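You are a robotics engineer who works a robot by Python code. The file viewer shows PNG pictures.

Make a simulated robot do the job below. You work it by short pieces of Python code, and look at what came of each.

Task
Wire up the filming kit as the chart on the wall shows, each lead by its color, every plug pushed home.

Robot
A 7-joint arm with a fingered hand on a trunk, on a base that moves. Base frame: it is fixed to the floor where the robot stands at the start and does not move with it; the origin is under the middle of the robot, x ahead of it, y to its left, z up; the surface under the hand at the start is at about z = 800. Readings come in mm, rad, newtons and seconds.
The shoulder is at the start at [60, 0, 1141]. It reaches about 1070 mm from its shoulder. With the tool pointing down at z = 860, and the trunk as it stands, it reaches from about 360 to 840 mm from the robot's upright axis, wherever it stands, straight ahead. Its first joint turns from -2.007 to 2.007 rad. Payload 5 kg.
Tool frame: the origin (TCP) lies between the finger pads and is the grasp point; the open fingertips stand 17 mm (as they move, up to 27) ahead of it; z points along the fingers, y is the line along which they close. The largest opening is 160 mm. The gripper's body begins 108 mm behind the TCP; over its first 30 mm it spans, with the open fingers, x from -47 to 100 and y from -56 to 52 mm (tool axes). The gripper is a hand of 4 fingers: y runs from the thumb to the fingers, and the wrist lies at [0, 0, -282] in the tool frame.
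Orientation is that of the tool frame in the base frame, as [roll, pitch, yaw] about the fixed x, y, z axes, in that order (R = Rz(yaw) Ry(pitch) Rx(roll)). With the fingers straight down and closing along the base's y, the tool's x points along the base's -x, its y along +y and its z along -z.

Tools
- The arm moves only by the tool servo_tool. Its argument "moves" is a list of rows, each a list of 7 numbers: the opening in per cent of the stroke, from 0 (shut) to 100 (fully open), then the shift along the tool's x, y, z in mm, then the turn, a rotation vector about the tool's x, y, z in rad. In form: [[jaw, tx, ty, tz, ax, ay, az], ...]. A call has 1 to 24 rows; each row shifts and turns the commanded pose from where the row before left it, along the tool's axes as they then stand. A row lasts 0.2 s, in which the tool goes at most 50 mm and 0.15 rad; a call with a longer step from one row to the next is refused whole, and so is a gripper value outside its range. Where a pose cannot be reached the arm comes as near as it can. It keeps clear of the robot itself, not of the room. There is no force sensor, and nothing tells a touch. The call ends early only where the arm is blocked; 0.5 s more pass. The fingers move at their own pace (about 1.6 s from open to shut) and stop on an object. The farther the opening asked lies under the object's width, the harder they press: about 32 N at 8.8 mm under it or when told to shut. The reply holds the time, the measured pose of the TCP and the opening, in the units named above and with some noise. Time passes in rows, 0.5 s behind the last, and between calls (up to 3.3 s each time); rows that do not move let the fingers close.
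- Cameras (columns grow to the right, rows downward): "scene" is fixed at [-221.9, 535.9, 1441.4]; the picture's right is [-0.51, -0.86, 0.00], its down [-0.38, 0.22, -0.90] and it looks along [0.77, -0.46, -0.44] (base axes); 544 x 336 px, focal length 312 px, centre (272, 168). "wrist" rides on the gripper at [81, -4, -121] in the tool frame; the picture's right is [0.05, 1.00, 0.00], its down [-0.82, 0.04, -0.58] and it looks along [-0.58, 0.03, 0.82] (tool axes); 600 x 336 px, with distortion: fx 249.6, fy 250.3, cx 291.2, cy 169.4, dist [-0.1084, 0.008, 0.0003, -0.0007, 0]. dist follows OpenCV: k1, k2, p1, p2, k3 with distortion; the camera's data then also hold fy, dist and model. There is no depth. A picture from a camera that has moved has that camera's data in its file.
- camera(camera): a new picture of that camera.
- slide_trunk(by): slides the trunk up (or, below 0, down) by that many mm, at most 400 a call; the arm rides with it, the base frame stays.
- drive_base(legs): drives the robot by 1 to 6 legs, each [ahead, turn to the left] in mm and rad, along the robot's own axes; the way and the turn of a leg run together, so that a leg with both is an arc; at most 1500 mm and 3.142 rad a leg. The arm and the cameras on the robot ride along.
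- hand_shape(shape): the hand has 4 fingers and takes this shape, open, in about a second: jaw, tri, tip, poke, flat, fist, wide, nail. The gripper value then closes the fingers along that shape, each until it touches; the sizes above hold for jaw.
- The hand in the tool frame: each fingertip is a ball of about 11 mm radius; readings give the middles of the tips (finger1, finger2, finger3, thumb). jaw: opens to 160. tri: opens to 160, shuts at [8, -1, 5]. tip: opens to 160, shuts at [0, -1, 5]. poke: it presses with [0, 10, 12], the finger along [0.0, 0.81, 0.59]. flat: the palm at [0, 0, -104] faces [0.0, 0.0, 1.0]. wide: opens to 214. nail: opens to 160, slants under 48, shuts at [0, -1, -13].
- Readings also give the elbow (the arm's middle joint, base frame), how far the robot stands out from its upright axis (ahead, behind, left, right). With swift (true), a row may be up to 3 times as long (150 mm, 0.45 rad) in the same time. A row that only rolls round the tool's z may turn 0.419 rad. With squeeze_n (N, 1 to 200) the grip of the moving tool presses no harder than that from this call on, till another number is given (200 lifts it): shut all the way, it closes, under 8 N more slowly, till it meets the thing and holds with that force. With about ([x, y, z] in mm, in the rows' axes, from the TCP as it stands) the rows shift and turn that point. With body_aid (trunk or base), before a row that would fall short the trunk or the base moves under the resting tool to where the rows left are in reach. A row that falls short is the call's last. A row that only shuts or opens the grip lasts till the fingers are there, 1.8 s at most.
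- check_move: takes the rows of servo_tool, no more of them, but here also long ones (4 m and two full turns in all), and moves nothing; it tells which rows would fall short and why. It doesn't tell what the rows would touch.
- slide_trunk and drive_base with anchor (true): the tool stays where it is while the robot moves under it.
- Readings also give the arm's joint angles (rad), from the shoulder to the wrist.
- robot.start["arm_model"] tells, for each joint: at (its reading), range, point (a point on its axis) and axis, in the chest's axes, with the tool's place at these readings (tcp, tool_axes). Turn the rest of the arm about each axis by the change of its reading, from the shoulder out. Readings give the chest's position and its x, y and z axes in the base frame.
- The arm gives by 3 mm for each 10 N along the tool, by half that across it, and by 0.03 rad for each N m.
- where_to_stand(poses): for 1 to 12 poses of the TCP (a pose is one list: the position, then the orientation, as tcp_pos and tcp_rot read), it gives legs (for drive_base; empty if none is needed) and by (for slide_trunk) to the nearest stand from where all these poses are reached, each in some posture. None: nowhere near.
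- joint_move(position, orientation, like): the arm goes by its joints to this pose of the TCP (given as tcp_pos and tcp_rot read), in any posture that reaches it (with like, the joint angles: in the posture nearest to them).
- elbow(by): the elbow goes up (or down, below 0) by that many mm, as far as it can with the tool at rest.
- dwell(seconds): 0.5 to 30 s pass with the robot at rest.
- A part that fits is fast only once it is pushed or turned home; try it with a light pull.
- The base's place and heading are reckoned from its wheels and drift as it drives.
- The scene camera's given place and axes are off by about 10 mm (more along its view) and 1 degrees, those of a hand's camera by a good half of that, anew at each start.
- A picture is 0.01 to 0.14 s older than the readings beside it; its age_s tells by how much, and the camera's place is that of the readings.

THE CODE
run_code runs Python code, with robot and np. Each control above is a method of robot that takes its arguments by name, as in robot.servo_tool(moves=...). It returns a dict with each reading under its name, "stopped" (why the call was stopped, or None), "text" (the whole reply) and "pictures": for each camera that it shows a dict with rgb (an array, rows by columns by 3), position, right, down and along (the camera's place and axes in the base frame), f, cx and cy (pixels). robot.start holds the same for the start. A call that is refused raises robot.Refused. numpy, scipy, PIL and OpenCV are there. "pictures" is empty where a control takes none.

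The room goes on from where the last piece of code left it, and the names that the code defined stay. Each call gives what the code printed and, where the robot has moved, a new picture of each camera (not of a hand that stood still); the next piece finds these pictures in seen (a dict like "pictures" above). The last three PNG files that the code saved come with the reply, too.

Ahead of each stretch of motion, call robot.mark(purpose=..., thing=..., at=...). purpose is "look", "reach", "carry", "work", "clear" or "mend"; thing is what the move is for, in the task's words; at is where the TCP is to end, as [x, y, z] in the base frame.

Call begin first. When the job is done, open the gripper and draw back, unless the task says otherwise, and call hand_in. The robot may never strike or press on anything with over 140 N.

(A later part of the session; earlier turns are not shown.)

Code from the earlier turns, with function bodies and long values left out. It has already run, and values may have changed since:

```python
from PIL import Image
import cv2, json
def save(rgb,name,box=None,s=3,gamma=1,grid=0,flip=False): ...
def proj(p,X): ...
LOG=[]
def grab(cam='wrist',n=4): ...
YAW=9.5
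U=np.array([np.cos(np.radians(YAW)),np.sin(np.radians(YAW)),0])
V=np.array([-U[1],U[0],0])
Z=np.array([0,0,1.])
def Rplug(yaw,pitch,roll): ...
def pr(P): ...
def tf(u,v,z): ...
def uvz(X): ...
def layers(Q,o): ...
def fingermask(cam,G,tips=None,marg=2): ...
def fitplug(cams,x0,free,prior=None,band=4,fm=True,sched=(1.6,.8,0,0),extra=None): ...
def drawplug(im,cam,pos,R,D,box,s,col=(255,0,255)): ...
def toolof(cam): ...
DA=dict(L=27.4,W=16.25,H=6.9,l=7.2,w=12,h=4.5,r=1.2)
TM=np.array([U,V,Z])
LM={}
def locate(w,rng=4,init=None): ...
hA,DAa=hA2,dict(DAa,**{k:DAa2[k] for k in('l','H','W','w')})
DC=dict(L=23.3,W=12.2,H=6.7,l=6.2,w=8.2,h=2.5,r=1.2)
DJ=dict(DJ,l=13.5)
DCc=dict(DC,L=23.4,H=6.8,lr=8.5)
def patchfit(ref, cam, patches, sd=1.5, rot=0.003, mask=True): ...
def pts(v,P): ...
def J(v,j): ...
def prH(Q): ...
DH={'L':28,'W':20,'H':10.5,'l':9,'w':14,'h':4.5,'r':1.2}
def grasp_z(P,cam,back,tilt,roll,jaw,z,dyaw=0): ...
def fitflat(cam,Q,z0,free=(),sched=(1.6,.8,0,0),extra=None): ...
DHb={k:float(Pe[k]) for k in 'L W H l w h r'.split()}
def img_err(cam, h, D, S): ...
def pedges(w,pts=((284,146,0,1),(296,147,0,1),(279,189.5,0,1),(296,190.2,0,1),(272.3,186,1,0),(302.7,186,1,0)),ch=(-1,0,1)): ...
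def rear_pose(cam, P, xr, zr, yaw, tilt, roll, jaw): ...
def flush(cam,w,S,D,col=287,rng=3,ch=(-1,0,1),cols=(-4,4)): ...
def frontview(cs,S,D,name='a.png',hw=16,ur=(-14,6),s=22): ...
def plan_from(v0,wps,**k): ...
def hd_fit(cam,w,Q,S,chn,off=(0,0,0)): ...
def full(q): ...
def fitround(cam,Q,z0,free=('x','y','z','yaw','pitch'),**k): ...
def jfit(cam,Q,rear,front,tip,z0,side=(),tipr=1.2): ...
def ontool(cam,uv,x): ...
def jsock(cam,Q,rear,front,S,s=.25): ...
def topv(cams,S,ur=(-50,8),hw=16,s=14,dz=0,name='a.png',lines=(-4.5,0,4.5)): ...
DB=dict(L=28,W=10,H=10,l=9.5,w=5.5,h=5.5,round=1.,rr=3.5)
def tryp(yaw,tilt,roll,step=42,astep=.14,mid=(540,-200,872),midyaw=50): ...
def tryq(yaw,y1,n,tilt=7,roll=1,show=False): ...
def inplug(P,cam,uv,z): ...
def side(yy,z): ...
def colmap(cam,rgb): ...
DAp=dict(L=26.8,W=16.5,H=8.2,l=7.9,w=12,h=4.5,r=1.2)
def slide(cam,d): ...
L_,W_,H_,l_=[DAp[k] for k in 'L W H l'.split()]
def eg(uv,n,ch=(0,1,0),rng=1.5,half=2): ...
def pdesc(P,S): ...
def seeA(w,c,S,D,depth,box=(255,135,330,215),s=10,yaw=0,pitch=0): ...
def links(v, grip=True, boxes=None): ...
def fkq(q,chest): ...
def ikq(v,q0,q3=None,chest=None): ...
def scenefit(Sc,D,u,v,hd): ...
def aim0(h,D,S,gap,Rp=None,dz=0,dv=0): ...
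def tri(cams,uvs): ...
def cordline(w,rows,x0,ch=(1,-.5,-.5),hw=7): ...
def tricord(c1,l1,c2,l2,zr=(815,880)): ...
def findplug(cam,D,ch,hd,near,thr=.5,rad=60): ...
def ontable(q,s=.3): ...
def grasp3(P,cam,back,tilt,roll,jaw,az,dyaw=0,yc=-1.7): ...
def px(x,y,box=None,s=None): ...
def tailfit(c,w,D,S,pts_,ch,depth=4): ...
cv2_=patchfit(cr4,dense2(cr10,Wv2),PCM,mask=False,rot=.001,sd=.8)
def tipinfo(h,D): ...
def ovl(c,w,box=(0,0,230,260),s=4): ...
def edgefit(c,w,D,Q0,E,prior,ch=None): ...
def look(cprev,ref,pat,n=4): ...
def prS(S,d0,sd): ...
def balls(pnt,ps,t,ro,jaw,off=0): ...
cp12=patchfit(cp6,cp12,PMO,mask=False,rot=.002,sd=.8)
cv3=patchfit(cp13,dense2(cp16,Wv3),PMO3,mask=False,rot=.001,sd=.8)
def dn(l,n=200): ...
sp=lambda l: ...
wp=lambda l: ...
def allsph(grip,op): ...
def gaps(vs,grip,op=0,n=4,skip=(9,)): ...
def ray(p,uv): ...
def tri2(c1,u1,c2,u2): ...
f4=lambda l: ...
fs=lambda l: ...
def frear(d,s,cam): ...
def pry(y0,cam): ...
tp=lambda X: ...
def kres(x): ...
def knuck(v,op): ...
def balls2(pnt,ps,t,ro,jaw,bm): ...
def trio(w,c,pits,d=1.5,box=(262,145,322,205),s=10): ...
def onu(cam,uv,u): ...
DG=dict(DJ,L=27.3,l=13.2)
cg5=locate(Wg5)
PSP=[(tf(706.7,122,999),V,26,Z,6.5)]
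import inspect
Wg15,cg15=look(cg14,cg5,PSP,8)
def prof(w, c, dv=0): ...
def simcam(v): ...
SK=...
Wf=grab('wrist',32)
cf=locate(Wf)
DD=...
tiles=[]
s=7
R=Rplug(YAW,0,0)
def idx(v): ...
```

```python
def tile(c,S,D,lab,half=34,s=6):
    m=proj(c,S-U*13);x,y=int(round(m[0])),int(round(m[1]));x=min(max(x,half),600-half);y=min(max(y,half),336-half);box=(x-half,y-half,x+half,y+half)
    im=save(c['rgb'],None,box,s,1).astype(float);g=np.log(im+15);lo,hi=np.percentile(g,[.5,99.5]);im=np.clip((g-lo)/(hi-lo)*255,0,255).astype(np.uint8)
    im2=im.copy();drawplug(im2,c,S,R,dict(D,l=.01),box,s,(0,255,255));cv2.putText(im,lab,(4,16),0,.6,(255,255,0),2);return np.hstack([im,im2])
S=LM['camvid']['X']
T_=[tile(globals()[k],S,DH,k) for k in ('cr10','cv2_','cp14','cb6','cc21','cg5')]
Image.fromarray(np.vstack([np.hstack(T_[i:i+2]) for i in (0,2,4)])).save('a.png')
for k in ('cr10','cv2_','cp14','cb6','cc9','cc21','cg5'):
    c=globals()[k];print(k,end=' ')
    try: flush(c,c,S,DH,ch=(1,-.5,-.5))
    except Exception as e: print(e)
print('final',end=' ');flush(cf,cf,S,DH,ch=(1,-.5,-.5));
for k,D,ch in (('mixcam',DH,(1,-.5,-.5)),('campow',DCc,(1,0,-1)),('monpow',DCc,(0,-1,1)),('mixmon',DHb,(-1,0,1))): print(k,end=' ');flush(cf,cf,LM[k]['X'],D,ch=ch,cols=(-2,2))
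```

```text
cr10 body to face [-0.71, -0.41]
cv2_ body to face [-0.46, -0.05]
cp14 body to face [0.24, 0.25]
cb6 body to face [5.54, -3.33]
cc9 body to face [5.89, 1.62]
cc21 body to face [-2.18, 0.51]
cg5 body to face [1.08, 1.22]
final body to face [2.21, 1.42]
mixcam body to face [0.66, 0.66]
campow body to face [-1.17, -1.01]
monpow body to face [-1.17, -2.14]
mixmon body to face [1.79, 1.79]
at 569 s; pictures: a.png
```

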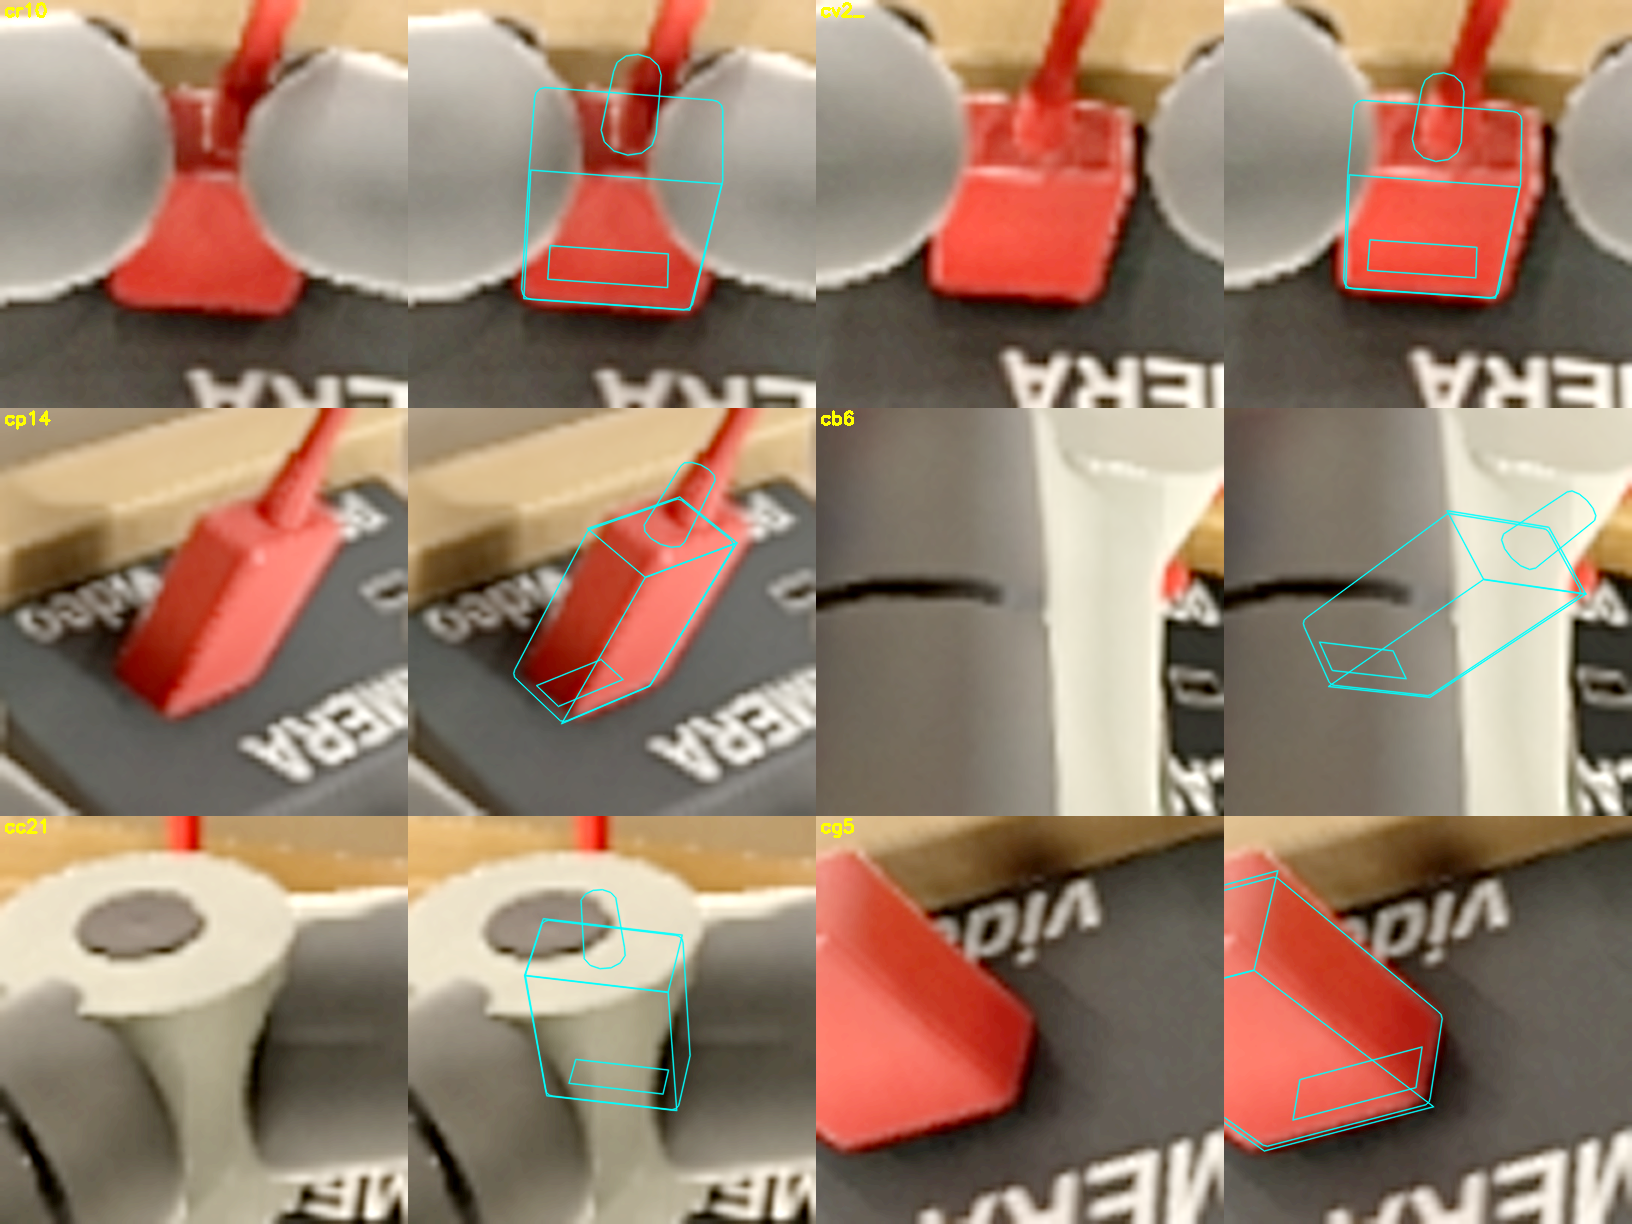

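```python
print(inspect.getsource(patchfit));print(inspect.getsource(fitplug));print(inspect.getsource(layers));print(type(PSP),np.shape(PSP[0]) if isinstance(PSP,list) else np.shape(PSP))
def facerect(c,vr=(30,-86),zr=(1010,957),s=6,u=706.5):
    vv,zz=np.meshgrid(np.arange(vr[0],vr[1],-1/s),np.arange(zr[0],zr[1],-1/s));X=np.stack([np.full_like(vv,u),vv,zz],-1)@TM;m=proj(c,X).astype(np.float32)
    im=cv2.remap(c['rgb'].astype(np.float32),m[...,0],m[...,1],cv2.INTER_CUBIC);return np.clip(255*(np.clip(im,0,255)/255)**.6,0,255).astype(np.uint8)
L_=[facerect(globals()[k]) for k in ('cv2_','cp14','cp12','cv3','cg5','cg15','cc5','cf')]
Image.fromarray(np.vstack([np.hstack(L_[i:i+2]) for i in (0,2,4,6)])).save('a.png')
```

```text
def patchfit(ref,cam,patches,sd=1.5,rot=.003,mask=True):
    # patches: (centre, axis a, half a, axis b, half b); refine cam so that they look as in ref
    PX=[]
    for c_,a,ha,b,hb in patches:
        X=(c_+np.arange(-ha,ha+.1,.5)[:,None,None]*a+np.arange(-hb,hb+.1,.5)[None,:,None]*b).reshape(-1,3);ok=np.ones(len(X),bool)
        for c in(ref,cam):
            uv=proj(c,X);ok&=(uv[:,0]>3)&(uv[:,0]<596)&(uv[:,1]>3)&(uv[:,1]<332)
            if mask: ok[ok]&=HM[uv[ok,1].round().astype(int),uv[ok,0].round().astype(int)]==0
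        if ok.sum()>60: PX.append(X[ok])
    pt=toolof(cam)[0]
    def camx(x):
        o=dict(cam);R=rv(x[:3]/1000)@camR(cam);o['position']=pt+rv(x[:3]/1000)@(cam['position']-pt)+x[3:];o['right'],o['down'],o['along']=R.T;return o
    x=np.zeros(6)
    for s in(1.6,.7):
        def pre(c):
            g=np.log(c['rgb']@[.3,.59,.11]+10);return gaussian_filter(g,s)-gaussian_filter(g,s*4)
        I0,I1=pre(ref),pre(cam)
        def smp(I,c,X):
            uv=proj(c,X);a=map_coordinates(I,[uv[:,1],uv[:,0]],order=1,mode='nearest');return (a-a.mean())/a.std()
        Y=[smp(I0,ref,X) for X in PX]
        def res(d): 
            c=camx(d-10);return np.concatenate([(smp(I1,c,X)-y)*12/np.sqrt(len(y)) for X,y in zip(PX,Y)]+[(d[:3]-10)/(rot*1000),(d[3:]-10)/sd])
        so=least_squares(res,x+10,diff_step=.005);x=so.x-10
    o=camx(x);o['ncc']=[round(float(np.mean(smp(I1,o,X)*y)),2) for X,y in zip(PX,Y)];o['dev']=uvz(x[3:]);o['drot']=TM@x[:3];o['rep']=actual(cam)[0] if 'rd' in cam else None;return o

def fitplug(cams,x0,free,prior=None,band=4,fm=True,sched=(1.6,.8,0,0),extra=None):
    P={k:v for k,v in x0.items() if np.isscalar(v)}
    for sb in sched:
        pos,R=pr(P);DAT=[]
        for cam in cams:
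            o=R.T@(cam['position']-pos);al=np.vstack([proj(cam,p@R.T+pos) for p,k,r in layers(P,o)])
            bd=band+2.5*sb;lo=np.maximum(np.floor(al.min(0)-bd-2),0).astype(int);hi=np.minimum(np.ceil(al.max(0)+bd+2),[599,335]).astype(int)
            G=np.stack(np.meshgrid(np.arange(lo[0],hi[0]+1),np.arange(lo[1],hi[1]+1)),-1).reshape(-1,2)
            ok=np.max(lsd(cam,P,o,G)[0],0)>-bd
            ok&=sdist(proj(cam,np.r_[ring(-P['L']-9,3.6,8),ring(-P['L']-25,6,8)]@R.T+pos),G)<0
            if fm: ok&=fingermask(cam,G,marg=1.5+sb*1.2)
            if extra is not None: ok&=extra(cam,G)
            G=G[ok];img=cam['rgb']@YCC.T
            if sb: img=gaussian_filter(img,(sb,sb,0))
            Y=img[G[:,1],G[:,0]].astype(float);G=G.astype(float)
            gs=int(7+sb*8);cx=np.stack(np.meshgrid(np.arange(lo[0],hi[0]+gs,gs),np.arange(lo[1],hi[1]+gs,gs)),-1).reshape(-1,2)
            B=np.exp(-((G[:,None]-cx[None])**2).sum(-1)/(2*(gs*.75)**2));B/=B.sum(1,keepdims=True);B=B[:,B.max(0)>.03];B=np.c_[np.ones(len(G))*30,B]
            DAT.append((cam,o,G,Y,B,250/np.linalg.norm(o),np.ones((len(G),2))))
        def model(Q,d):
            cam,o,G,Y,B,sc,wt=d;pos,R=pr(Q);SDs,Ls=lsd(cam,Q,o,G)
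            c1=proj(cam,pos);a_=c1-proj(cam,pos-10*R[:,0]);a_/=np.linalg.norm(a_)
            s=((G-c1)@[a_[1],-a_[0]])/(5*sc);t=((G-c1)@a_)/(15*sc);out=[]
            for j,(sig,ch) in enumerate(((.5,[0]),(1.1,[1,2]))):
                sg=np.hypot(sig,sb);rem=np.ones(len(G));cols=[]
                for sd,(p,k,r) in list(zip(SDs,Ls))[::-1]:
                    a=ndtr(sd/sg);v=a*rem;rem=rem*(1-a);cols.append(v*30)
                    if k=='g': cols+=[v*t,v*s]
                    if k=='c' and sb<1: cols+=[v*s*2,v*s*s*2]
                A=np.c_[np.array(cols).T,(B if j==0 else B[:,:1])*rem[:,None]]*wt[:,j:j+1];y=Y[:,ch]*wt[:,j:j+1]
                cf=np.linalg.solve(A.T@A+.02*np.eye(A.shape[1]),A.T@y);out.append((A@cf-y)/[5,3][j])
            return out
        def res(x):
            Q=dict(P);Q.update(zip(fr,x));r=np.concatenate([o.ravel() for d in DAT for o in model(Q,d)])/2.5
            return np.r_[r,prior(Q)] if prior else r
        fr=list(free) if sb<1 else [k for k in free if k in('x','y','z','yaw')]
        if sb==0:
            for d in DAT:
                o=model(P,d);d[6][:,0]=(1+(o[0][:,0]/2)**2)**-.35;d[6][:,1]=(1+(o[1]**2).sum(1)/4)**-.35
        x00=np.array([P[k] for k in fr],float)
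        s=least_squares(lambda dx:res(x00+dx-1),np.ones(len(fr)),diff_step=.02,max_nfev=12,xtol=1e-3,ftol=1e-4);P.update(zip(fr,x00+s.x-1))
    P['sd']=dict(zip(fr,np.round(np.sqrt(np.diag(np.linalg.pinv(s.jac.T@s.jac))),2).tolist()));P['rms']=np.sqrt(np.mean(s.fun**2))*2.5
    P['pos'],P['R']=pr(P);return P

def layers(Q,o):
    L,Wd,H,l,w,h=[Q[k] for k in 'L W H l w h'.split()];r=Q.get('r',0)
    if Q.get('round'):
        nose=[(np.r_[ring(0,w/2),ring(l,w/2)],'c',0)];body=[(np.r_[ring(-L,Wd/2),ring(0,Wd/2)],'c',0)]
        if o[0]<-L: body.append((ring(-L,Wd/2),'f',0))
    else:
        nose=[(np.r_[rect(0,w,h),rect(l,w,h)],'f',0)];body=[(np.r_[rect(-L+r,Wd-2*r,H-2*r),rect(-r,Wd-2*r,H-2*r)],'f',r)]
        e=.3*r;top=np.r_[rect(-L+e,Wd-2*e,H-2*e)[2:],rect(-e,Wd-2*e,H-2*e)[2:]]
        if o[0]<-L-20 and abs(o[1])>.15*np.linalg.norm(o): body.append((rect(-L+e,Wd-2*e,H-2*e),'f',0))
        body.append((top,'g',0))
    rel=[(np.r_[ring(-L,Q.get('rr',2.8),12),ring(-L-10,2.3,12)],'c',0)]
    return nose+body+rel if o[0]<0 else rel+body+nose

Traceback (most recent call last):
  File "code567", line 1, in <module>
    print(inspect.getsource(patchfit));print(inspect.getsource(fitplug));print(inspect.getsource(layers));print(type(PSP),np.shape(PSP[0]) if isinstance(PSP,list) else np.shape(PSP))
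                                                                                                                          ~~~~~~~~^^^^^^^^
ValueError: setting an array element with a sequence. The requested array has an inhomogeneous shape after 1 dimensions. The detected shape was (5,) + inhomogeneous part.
at 569 s; pictures: none, as the robot has not moved
```

```python
def facerect(c,vr=(30,-86),zr=(1010,957),s=6,u=706.5):
    vv,zz=np.meshgrid(np.arange(vr[0],vr[1],-1/s),np.arange(zr[0],zr[1],-1/s));X=np.stack([np.full_like(vv,u),vv,zz],-1)@TM;m=proj(c,X).astype(np.float32)
    im=cv2.remap(c['rgb'].astype(np.float32),m[...,0],m[...,1],cv2.INTER_CUBIC);return np.clip(255*(np.clip(im,0,255)/255)**.6,0,255).astype(np.uint8)
L_=[facerect(globals()[k]) for k in ('cv2_','cp14','cp12','cv3','cg5','cg15','cc5','cf')]
Image.fromarray(np.vstack([np.hstack(L_[i:i+2]) for i in (0,2,4,6)])).save('a.png')
```

```text
at 569 s; pictures: a.png
```

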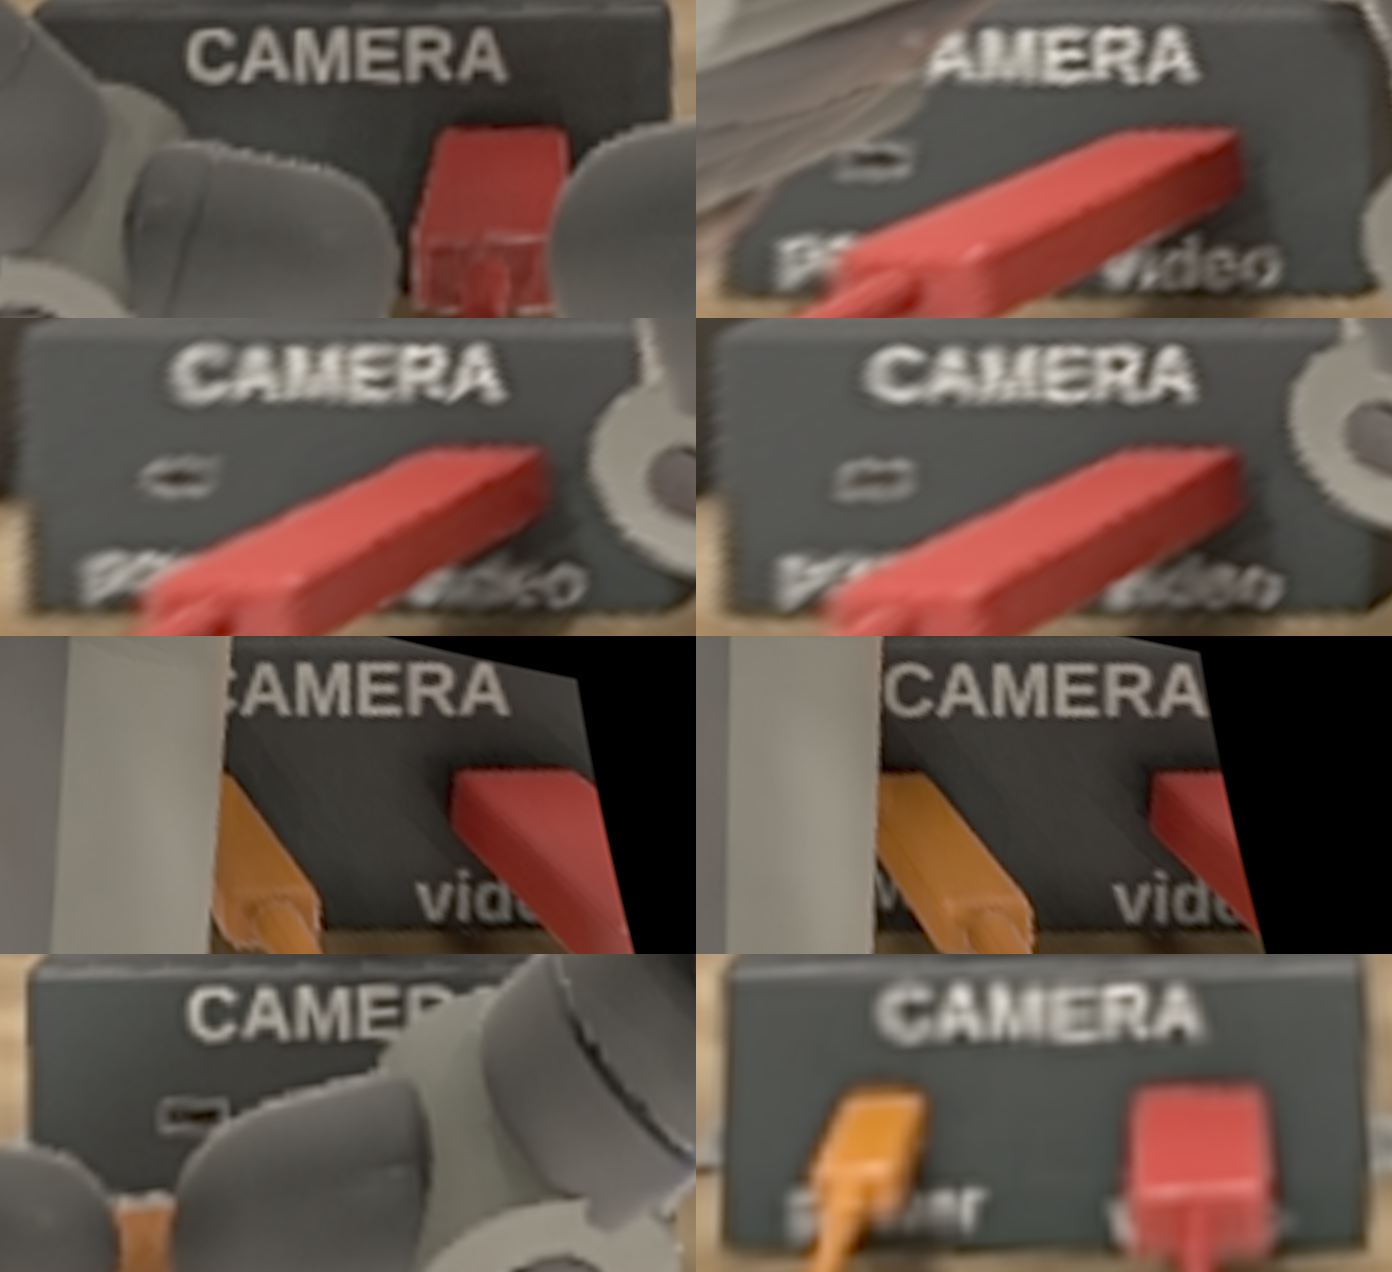

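```python
for k in ('cr7','cr8','cr9','cr10','cb7','cb8','cb9'): print(k,uvz(toolof(globals()[k])[0]))
S=LM['camvid']['X']
PC=[(tf(706.5,-33,1001),V,22,Z,6)]
ref=cv2_
def reg(c,p=PC): 
    o=patchfit(ref,c,p,mask=False,rot=.001,sd=.8);return o
B_=[cv2_]+[reg(c) for c in (cp12,cv3)];A_=[reg(c) for c in (cg5,cg15,cf)]
for c in B_[1:]+A_: print(c['ncc'],c['dev'])
x0=dict(DH,x=S[0],y=S[1],z=S[2],yaw=YAW,pitch=0,roll=0,r=1.5)
Pb=fitplug(B_,x0,['x','y','z','yaw','pitch','roll','L','W','H','r'],sched=(.8,0,0),fm=True)
def desc(P): print('front-S',uvz(P['pos']-S),'rear-S',uvz(P['pos']-P['R'][:,0]*P['L']-S),{k:round(P[k],1) for k in ('pitch','roll','L','W','H','r','rms')},'yaw',round(P['yaw']-YAW,1),P['sd'])
desc(Pb)
Pa=fitplug(A_,Pb,['x','y','z','yaw','pitch','roll'],sched=(.8,0,0),fm=False);desc(Pa)
```

```text
cr7 [680.18 -52.98 986.4 ]
cr8 [667.39 -53.59 979.76]
cr9 [670.95 -51.88 980.82]
cr10 [671.53 -54.01 983.21]
cb7 [ 680.17 -232.84  986.24]
cb8 [ 663.47 -229.84  979.48]
cb9 [ 669.52 -230.64  981.37]
[0.81] [ 0.51 -0.45 -0.32]
[0.81] [ 0.55 -0.54 -0.14]
[0.95] [ 0.03  0.19 -0.31]
[0.94] [ 0.29  0.17 -0.29]
[0.76] [ 0.06 -0.07  0.27]
front-S [-1.27  0.14  1.14] rear-S [-30.35   1.02  -0.39] {'pitch': np.float64(3.0), 'roll': np.float64(-0.7), 'L': np.float64(29.1), 'W': np.float64(21.3), 'H': np.float64(10.8), 'r': np.float64(2.5), 'rms': np.float64(1.0)} yaw -1.7 {'x': 0.15, 'y': 0.11, 'z': 0.07, 'yaw': 0.25, 'pitch': 0.18, 'roll': 0.21, 'L': 0.28, 'W': 0.21, 'H': 0.27, 'r': 0.43}
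front-S [-2.43 -0.38  0.95] rear-S [-31.38  -0.46  -2.38] {'pitch': np.float64(6.6), 'roll': np.float64(0.3), 'L': np.float64(29.1), 'W': np.float64(21.3), 'H': np.float64(10.8), 'r': np.float64(2.5), 'rms': np.float64(0.7)} yaw 0.2 {'x': 0.09, 'y': 0.07, 'z': 0.07, 'yaw': 0.18, 'pitch': 0.21, 'roll': 0.26}
at 569 s; pictures: none, as the robot has not moved
```

```python
def fitseat(k,D,cams,free=('x','y','z','yaw','pitch'),S=None,s=.3,fm=False):
    S=LM[k]['X'] if S is None else S
    def prior(Q):
        pos,R_=pr(Q);ax=R_[:,0];t=((S-pos)@U)/(ax@U);e=uvz(pos+ax*t-S);return [e[1]/(s*3),e[2]/s]
    P=fitplug(cams,dict(D,x=S[0],y=S[1],z=S[2],yaw=YAW,pitch=0,roll=0),list(free),prior=prior,sched=(.8,0,0),fm=fm)
    print(k.ljust(9),'front',uvz(P['pos']-S),'rear',uvz(P['pos']-P['R'][:,0]*P['L']-S),'pitch %.1f yaw %.1f rms %.1f'%(P['pitch'],P['yaw']-YAW,P['rms']),{a:round(P[a],1) for a in free if a in 'LWH'},P['sd']);return P
FS={}
for k in SK:
    if k in('monvid','speaker','light'): continue
    try: FS[k]=fitseat(k,DD[k],[cf],free=('x','y','z','yaw','pitch','W'))
    except Exception as e: print(k,e)
```

```text
chglight  front [-2.   -1.26  0.11] rear [-28.8   -6.11   3.18] pitch -6.4 yaw 10.2 rms 1.0 {'W': np.float64(16.0)} {'x': 0.32, 'y': 0.42, 'z': 0.32, 'yaw': 0.64, 'pitch': 0.66, 'W': 0.28}
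chgcam    front [-0.79 -1.8  -0.23] rear [-27.58  -2.15  -0.2 ] pitch -0.1 yaw 0.8 rms 0.9 {'W': np.float64(15.7)} {'x': 0.28, 'y': 0.33, 'z': 0.29, 'yaw': 0.71, 'pitch': 0.73, 'W': 0.25}
chgmon    front [-0.13 -2.2  -0.18] rear [-26.93  -2.09  -0.57] pitch 0.8 yaw -0.2 rms 1.0 {'W': np.float64(15.0)} {'x': 0.28, 'y': 0.31, 'z': 0.29, 'yaw': 0.74, 'pitch': 0.92, 'W': 0.3}
chgmix    front [-0.79 -0.13  0.05] rear [-28.18  -1.69   2.02] pitch -4.1 yaw 3.2 rms 0.6 {'W': np.float64(10.0)} {'x': 0.37, 'y': 0.28, 'z': 0.32, 'yaw': 0.74, 'pitch': 1.24, 'W': 0.27}
mixpow    front [2.67 0.25 0.24] rear [-24.72   0.6   -2.19] pitch 5.1 yaw -0.7 rms 0.7 {'W': np.float64(9.9)} {'x': 0.76, 'y': 0.38, 'z': 0.34, 'yaw': 0.81, 'pitch': 2.9, 'W': 0.34}
mixspk    front [-15.92  -0.96   9.22] rear [-39.48   1.06  22.87] pitch -30.0 yaw -4.9 rms 1.4 {'W': np.float64(10.5)} {'x': 0.83, 'y': 0.22, 'z': 0.84, 'yaw': 0.54, 'pitch': 0.59, 'W': 0.33}
mixcam    front [-1.22  0.39 -0.15] rear [-29.01   0.2   -2.63] pitch 5.1 yaw 0.4 rms 0.8 {'W': np.float64(19.3)} {'x': 0.31, 'y': 0.1, 'z': 0.28, 'yaw': 0.32, 'pitch': 0.93, 'W': 0.15}
mixmon    front [-2.17  0.26 -0.08] rear [-30.63   1.69  -0.  ] pitch -0.2 yaw -2.9 rms 0.7 {'W': np.float64(18.9)} {'x': 0.39, 'y': 0.16, 'z': 0.3, 'yaw': 0.47, 'pitch': 1.02, 'W': 0.25}
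mixmic    front [ 0.2  -0.41  0.05] rear [-28.    -0.4   -0.54] pitch 1.2 yaw -0.0 rms 0.8 {'W': np.float64(8.0)} {'x': 0.36, 'y': 0.15, 'z': 0.29, 'yaw': 0.74, 'pitch': 1.31, 'W': 0.26}
mixdrv    front [-0.99 -0.51 -0.  ] rear [-28.22  -2.15  -0.87] pitch 1.8 yaw 3.4 rms 0.7 {'W': np.float64(16.5)} {'x': 0.36, 'y': 0.25, 'z': 0.29, 'yaw': 0.98, 'pitch': 1.27, 'W': 0.33}
drive     front [5.3  2.65 2.88] rear [-13.18  -7.86  -6.91] pitch 24.7 yaw 29.6 rms 1.1 {'W': np.float64(16.4)} {'x': 0.34, 'y': 0.38, 'z': 0.36, 'yaw': 3.07, 'pitch': 2.24, 'W': 0.99}
campow    front [-2.24  0.62 -0.04] rear [-25.64   0.18   0.06] pitch -0.2 yaw 1.1 rms 0.9 {'W': np.float64(12.0)} {'x': 0.64, 'y': 0.24, 'z': 0.29, 'yaw': 0.31, 'pitch': 0.4, 'W': 0.21}
camvid    front [-3.19  0.1  -0.42] rear [-30.95  -0.48  -3.15] pitch 5.6 yaw 1.2 rms 0.9 {'W': np.float64(20.1)} {'x': 0.63, 'y': 0.16, 'z': 0.25, 'yaw': 0.31, 'pitch': 0.51, 'W': 0.12}
monpow    front [ 0.68 -0.63  0.12] rear [-22.63  -0.89  -1.94] pitch 5.0 yaw 0.7 rms 0.6 {'W': np.float64(12.5)} {'x': 0.76, 'y': 0.25, 'z': 0.25, 'yaw': 0.93, 'pitch': 1.02, 'W': 0.33}
mic       front [-1.86 -0.63  0.37] rear [-29.84   2.64   1.54] pitch -2.4 yaw -6.7 rms 1.0 {'W': np.float64(9.3)} {'x': 0.76, 'y': 0.52, 'z': 0.27, 'yaw': 0.71, 'pitch': 0.43, 'W': 0.21}
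at 569 s; pictures: none, as the robot has not moved
```

```python
seated=dict(chglight=27,light=56,mic=42,mixdrv=84,mixmic=109,drive=155,mixmon=178,mixcam=195,mixspk=211,mixpow=227,chgmix=239,chgmon=268,camvid=290,monpow=307,monvid=317,chgcam=337,campow=356,speaker=378)
CAMS={};seen_=set()
for k,v in list(globals().items()):
    if isinstance(v,dict) and 'rgb' in v and 'position' in v and 'rd' in v and 'cmd' in v and v['rgb'].shape[1]==600 and 'rep' in v and k.startswith('c') and len(k)>2:
        key=(idx(v),tuple(np.round(v['position'],1)))
        if key not in seen_: seen_.add(key);CAMS[k]=(idx(v),v)
def free_(c,X):
    m=proj(c,X);ok=(m[:,0]>4)&(m[:,0]<595)&(m[:,1]>4)&(m[:,1]<331)&((X-c['position'])@c['along']>50)
    if not ok.all(): return 0
    return float(np.mean(fingermask(c,m,marg=1)))
for nm in SK:
    S=LM[nm]['X'];X=np.array([S-U*a+V*b for a in(0,12,26) for b in(-6,0,6)]);o=[]
    for k,(i,c) in CAMS.items():
        dd=S-c['position']
        if i>=seated[nm] and np.linalg.norm(dd)<290 and free_(c,X)>.85: o.append((i,k,round(np.linalg.norm(dd)),np.round(uvz(dd)[1:]/uvz(dd)[0],1).tolist()))
    print(nm,sorted(o)[-9:])
```

```text
chglight [(264, 'ck2', 214, [0.7, -0.4]), (265, 'ck3', 209, [0.7, -0.5]), (266, 'ck4', 206, [0.7, -0.5]), (267, 'ck5', 204, [0.7, -0.5]), (268, 'ck6', 204, [0.7, -0.5]), (293, 'cp1', 251, [2.3, -0.8]), (294, 'cp2', 218, [1.5, -0.6]), (294, 'cp2c', 218, [1.5, -0.6]), (295, 'cp3', 220, [1.5, -0.6])]
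chgcam []
chgmon [(370, 'cg12', 282, [1.4, -4.2]), (371, 'cg13', 282, [1.4, -4.3]), (372, 'cg14', 281, [1.4, -4.3]), (373, 'cg15', 284, [1.0, -3.1]), (374, 'cg16', 283, [1.0, -3.0]), (375, 'cg17', 281, [1.1, -3.3]), (376, 'cg18', 281, [1.1, -3.2]), (377, 'cg19', 281, [1.0, -3.2]), (378, 'cg20', 281, [1.0, -3.1])]
chgmix [(370, 'cg12', 272, [0.6, -4.2]), (371, 'cg13', 272, [0.6, -4.3]), (372, 'cg14', 270, [0.6, -4.3]), (373, 'cg15', 274, [0.4, -3.1]), (374, 'cg16', 273, [0.4, -3.0]), (375, 'cg17', 271, [0.4, -3.2]), (376, 'cg18', 271, [0.4, -3.2]), (377, 'cg19', 271, [0.4, -3.1]), (378, 'cg20', 271, [0.4, -3.1])]
mixpow [(370, 'cg12', 282, [-1.4, -4.2]), (371, 'cg13', 282, [-1.4, -4.3]), (372, 'cg14', 281, [-1.4, -4.3]), (373, 'cg15', 286, [-1.1, -3.1]), (374, 'cg16', 285, [-1.0, -3.0]), (375, 'cg17', 283, [-1.1, -3.2]), (376, 'cg18', 283, [-1.1, -3.2]), (377, 'cg19', 283, [-1.1, -3.2]), (378, 'cg20', 283, [-1.1, -3.1])]
mixspk [(233, 'ccp', 241, [-1.0, -0.8]), (277, 'cd2', 208, [-0.4, -1.0]), (278, 'cd3', 170, [-0.4, -0.9]), (279, 'cd4', 220, [-0.3, -1.0]), (281, 'cr1', 240, [-0.1, -0.7]), (284, 'cr4', 287, [-0.1, -2.5]), (292, 'ct1', 289, [-0.0, -0.9])]
mixcam [(278, 'cd3', 189, [-0.8, -0.9]), (279, 'cd4', 236, [-0.6, -1.0]), (281, 'cr1', 249, [-0.4, -0.7]), (282, 'cr2', 229, [-0.2, -0.6]), (283, 'cr3', 228, [-0.2, -0.6]), (304, 'cp13', 273, [1.1, -2.5]), (305, 'cp14', 279, [1.2, -2.7]), (306, 'cp15', 275, [1.2, -2.7]), (307, 'cp16', 275, [1.2, -2.7])]
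mixmon [(282, 'cr2', 243, [-0.5, -0.6]), (283, 'cr3', 242, [-0.5, -0.6]), (303, 'cp12', 281, [0.7, -2.6]), (304, 'cp13', 258, [0.6, -2.5]), (305, 'cp14', 264, [0.7, -2.7]), (306, 'cp15', 260, [0.7, -2.7]), (307, 'cp16', 259, [0.7, -2.7]), (308, 'cv3', 281, [0.8, -2.7]), (314, 'cb6', 288, [1.0, -2.8])]
mixmic [(282, 'cr2', 266, [-0.7, -0.6]), (283, 'cr3', 264, [-0.7, -0.6]), (303, 'cp12', 273, [0.2, -2.6]), (304, 'cp13', 251, [0.1, -2.5]), (305, 'cp14', 257, [0.2, -2.7]), (306, 'cp15', 253, [0.2, -2.7]), (307, 'cp16', 252, [0.2, -2.7]), (308, 'cv3', 273, [0.3, -2.7]), (312, 'cb4', 285, [0.3, -2.4])]
mixdrv [(132, 'cep2', 235, [0.9, -0.8]), (167, 'cfp', 206, [-0.5, -0.9]), (196, 'cl2', 221, [-1.0, -0.9]), (303, 'cp12', 274, [-0.3, -2.6]), (304, 'cp13', 254, [-0.4, -2.5]), (305, 'cp14', 259, [-0.4, -2.7]), (306, 'cp15', 255, [-0.4, -2.7]), (307, 'cp16', 254, [-0.4, -2.7]), (308, 'cv3', 273, [-0.3, -2.7])]
drive []
light [(370, 'cg12', 235, [1.6, -0.9]), (371, 'cg13', 235, [1.6, -0.9]), (372, 'cg14', 234, [1.6, -0.9]), (373, 'cg15', 243, [1.3, -0.7]), (374, 'cg16', 243, [1.3, -0.7]), (375, 'cg17', 240, [1.4, -0.8]), (376, 'cg18', 240, [1.4, -0.7]), (377, 'cg19', 240, [1.3, -0.7]), (378, 'cg20', 241, [1.3, -0.7])]
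speaker [(378, 'cg20', 172, [0.4, -0.7])]
campow [(370, 'cg12', 167, [-0.6, -0.9]), (371, 'cg13', 166, [-0.6, -0.9]), (372, 'cg14', 165, [-0.6, -0.9]), (373, 'cg15', 182, [-0.5, -0.7]), (374, 'cg16', 181, [-0.5, -0.7]), (375, 'cg17', 177, [-0.6, -0.8]), (376, 'cg18', 177, [-0.6, -0.7]), (377, 'cg19', 178, [-0.5, -0.7]), (378, 'cg20', 179, [-0.5, -0.7])]
camvid [(307, 'cp16', 232, [1.2, -0.6]), (308, 'cv3', 250, [1.2, -0.7]), (312, 'cb4', 267, [1.2, -0.6]), (313, 'cb5', 264, [1.3, -0.7]), (314, 'cb6', 260, [1.4, -0.7]), (315, 'cb7', 257, [1.4, -0.7]), (316, 'cb8', 261, [1.2, -0.5]), (317, 'cb9', 258, [1.2, -0.5]), (357, 'cm_', 231, [-0.3, -0.8])]
monpow [(351, 'cc13', 238, [-0.9, -0.1]), (352, 'cc14', 236, [-0.9, -0.1]), (353, 'cc15', 234, [-0.9, -0.1]), (354, 'cc17', 236, [-0.9, -0.1]), (355, 'cc18', 233, [-0.9, -0.2]), (356, 'cc19', 233, [-0.9, -0.2]), (357, 'cc20', 247, [-0.8, -0.5]), (357, 'cm_', 283, [-1.0, -0.8]), (358, 'cc21', 279, [-0.9, -0.7])]
monvid []
mic [(312, 'cb4', 228, [-0.8, -0.6]), (313, 'cb5', 216, [-0.8, -0.7]), (314, 'cb6', 212, [-0.9, -0.7]), (315, 'cb7', 208, [-0.9, -0.7]), (316, 'cb8', 223, [-0.8, -0.5]), (317, 'cb9', 219, [-0.8, -0.5])]
at 569 s; pictures: none, as the robot has not moved
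```

```python
def tile2(c,k,lab,half=20,s=7,off=12):
    S=LM[k]['X'];D=DD[k]
    m=proj(c,S-U*off);x,y=int(round(m[0])),int(round(m[1]));x=min(max(x,half),600-half);y=min(max(y,half),336-half);box=(x-half,y-half,x+half,y+half)
    im=save(c['rgb'],None,box,s,1).astype(float);g=np.log(im+15);lo,hi=np.percentile(g,[.5,99.5]);im=np.clip((g-lo)/(hi-lo)*255,0,255).astype(np.uint8)
    im2=im.copy();drawplug(im2,c,S,R,dict(D,l=.01),box,s,(0,255,255));cv2.putText(im,k+' '+lab,(4,16),0,.55,(255,255,0),2);return np.hstack([im,im2])
L1=[('chglight','cg20'),('chgcam','cg20'),('chgmon','cg20'),('chgmix','cg20'),('mixpow','cg20'),('mixspk','cr4'),('mixcam','cp16'),('mixmon','cp16'),('mixmic','cp16'),('mixdrv','cp16'),('drive','cb9'),('drive','cb4')]
T_=[tile2(globals()[c],k,c) for k,c in L1]
Image.fromarray(np.vstack([np.hstack(T_[i:i+3]) for i in (0,3,6,9)])).save('a.png')
L2=[('light','cg20'),('campow','cg20'),('monpow','cc21'),('mic','cb9'),('camvid','cm_'),('monvid','cc21')]
T_=[tile2(globals()[c],k,c,28,5) for k,c in L2]
Image.fromarray(np.vstack([np.hstack(T_[i:i+3]) for i in (0,3)])).save('b.png')
```

```text
at 569 s; pictures: a.png, b.png
```

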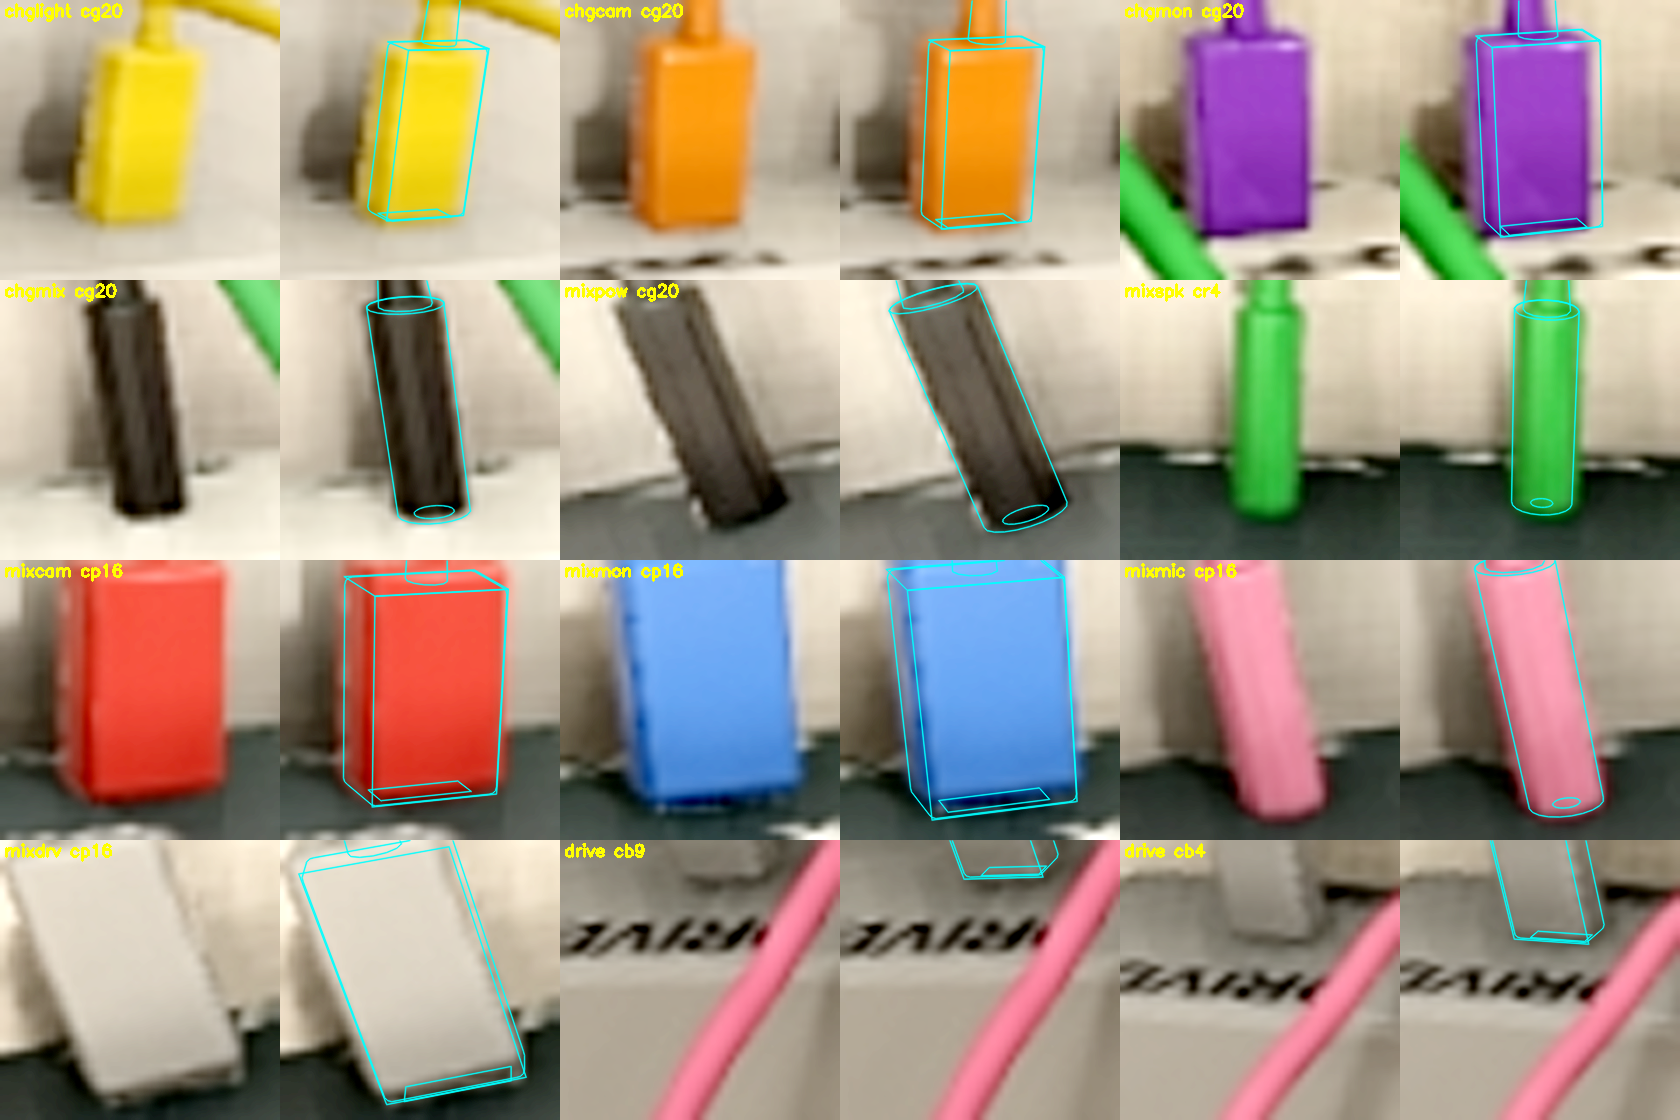

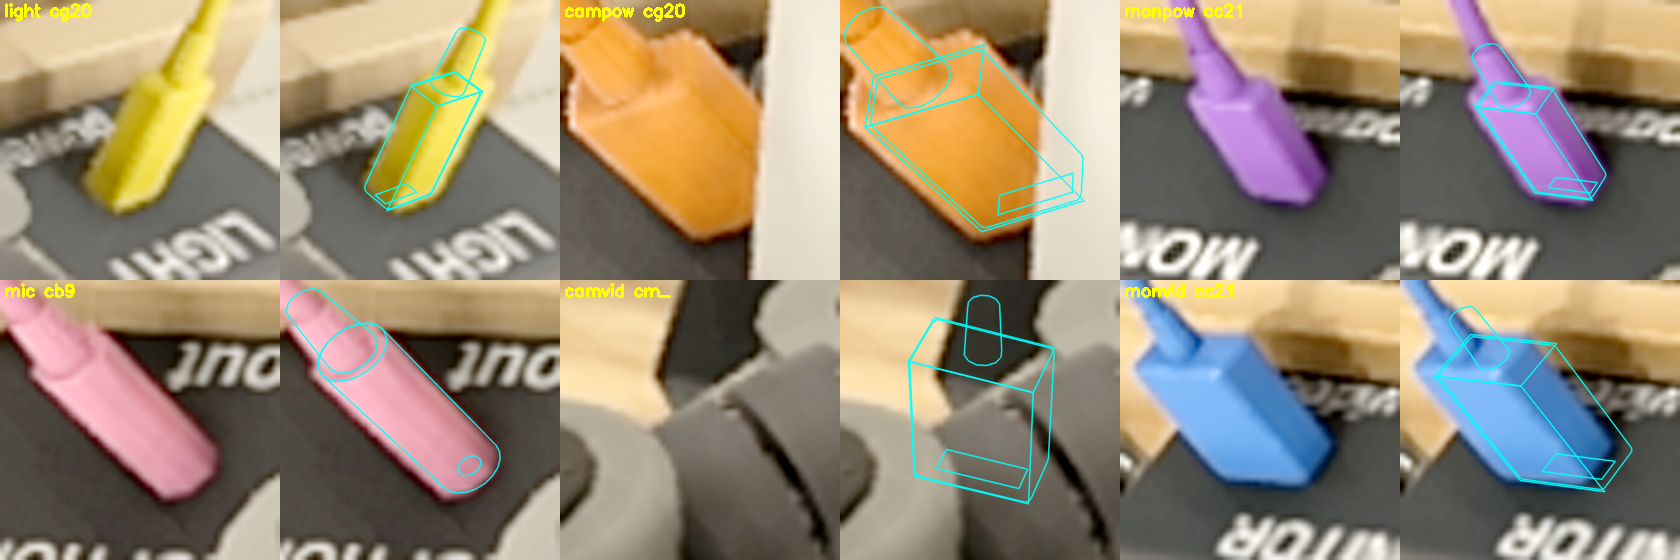

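```python
def toprect(c,z,vr,ur=(664,620),s=8):
    vv,uu=np.meshgrid(np.arange(vr[0],vr[1],-1/s),np.arange(ur[0],ur[1],-1/s));X=np.stack([uu,vv,np.full_like(vv,z)],-1)@TM;m=proj(c,X).astype(np.float32)
    return cv2.remap(c['rgb'].astype(np.float32),m[...,0],m[...,1],cv2.INTER_CUBIC)
rows=[]
for cs in (('cp13','cp14','cp15','cp16'),('cp12','cv3'),('cb4','cb5','cb6','cb7'),('cb8','cb9')):
    row=[]
    for k,H_ in (('mixspk',9),('mixcam',11.1),('mixmon',11.1),('mixmic',9),('mixdrv',7.5)):
        s_=uvz(LM[k]['X']);im=np.mean([toprect(globals()[c],s_[2]+H_/2-.4,(s_[1]+18,s_[1]-18),ur=(664,622)) for c in cs],0)
        im=np.clip(255*(np.clip(im,0,255)/200)**.6,0,255).astype(np.uint8)
        for u_ in(656,628): im[int((664-u_)*8),:25]=(0,255,255);im[int((664-u_)*8),-25:]=(0,255,255)
        row.append(im)
    rows.append(np.hstack(row))
Image.fromarray(np.vstack(rows)).save('a.png')
```

```text
at 569 s; pictures: a.png
```

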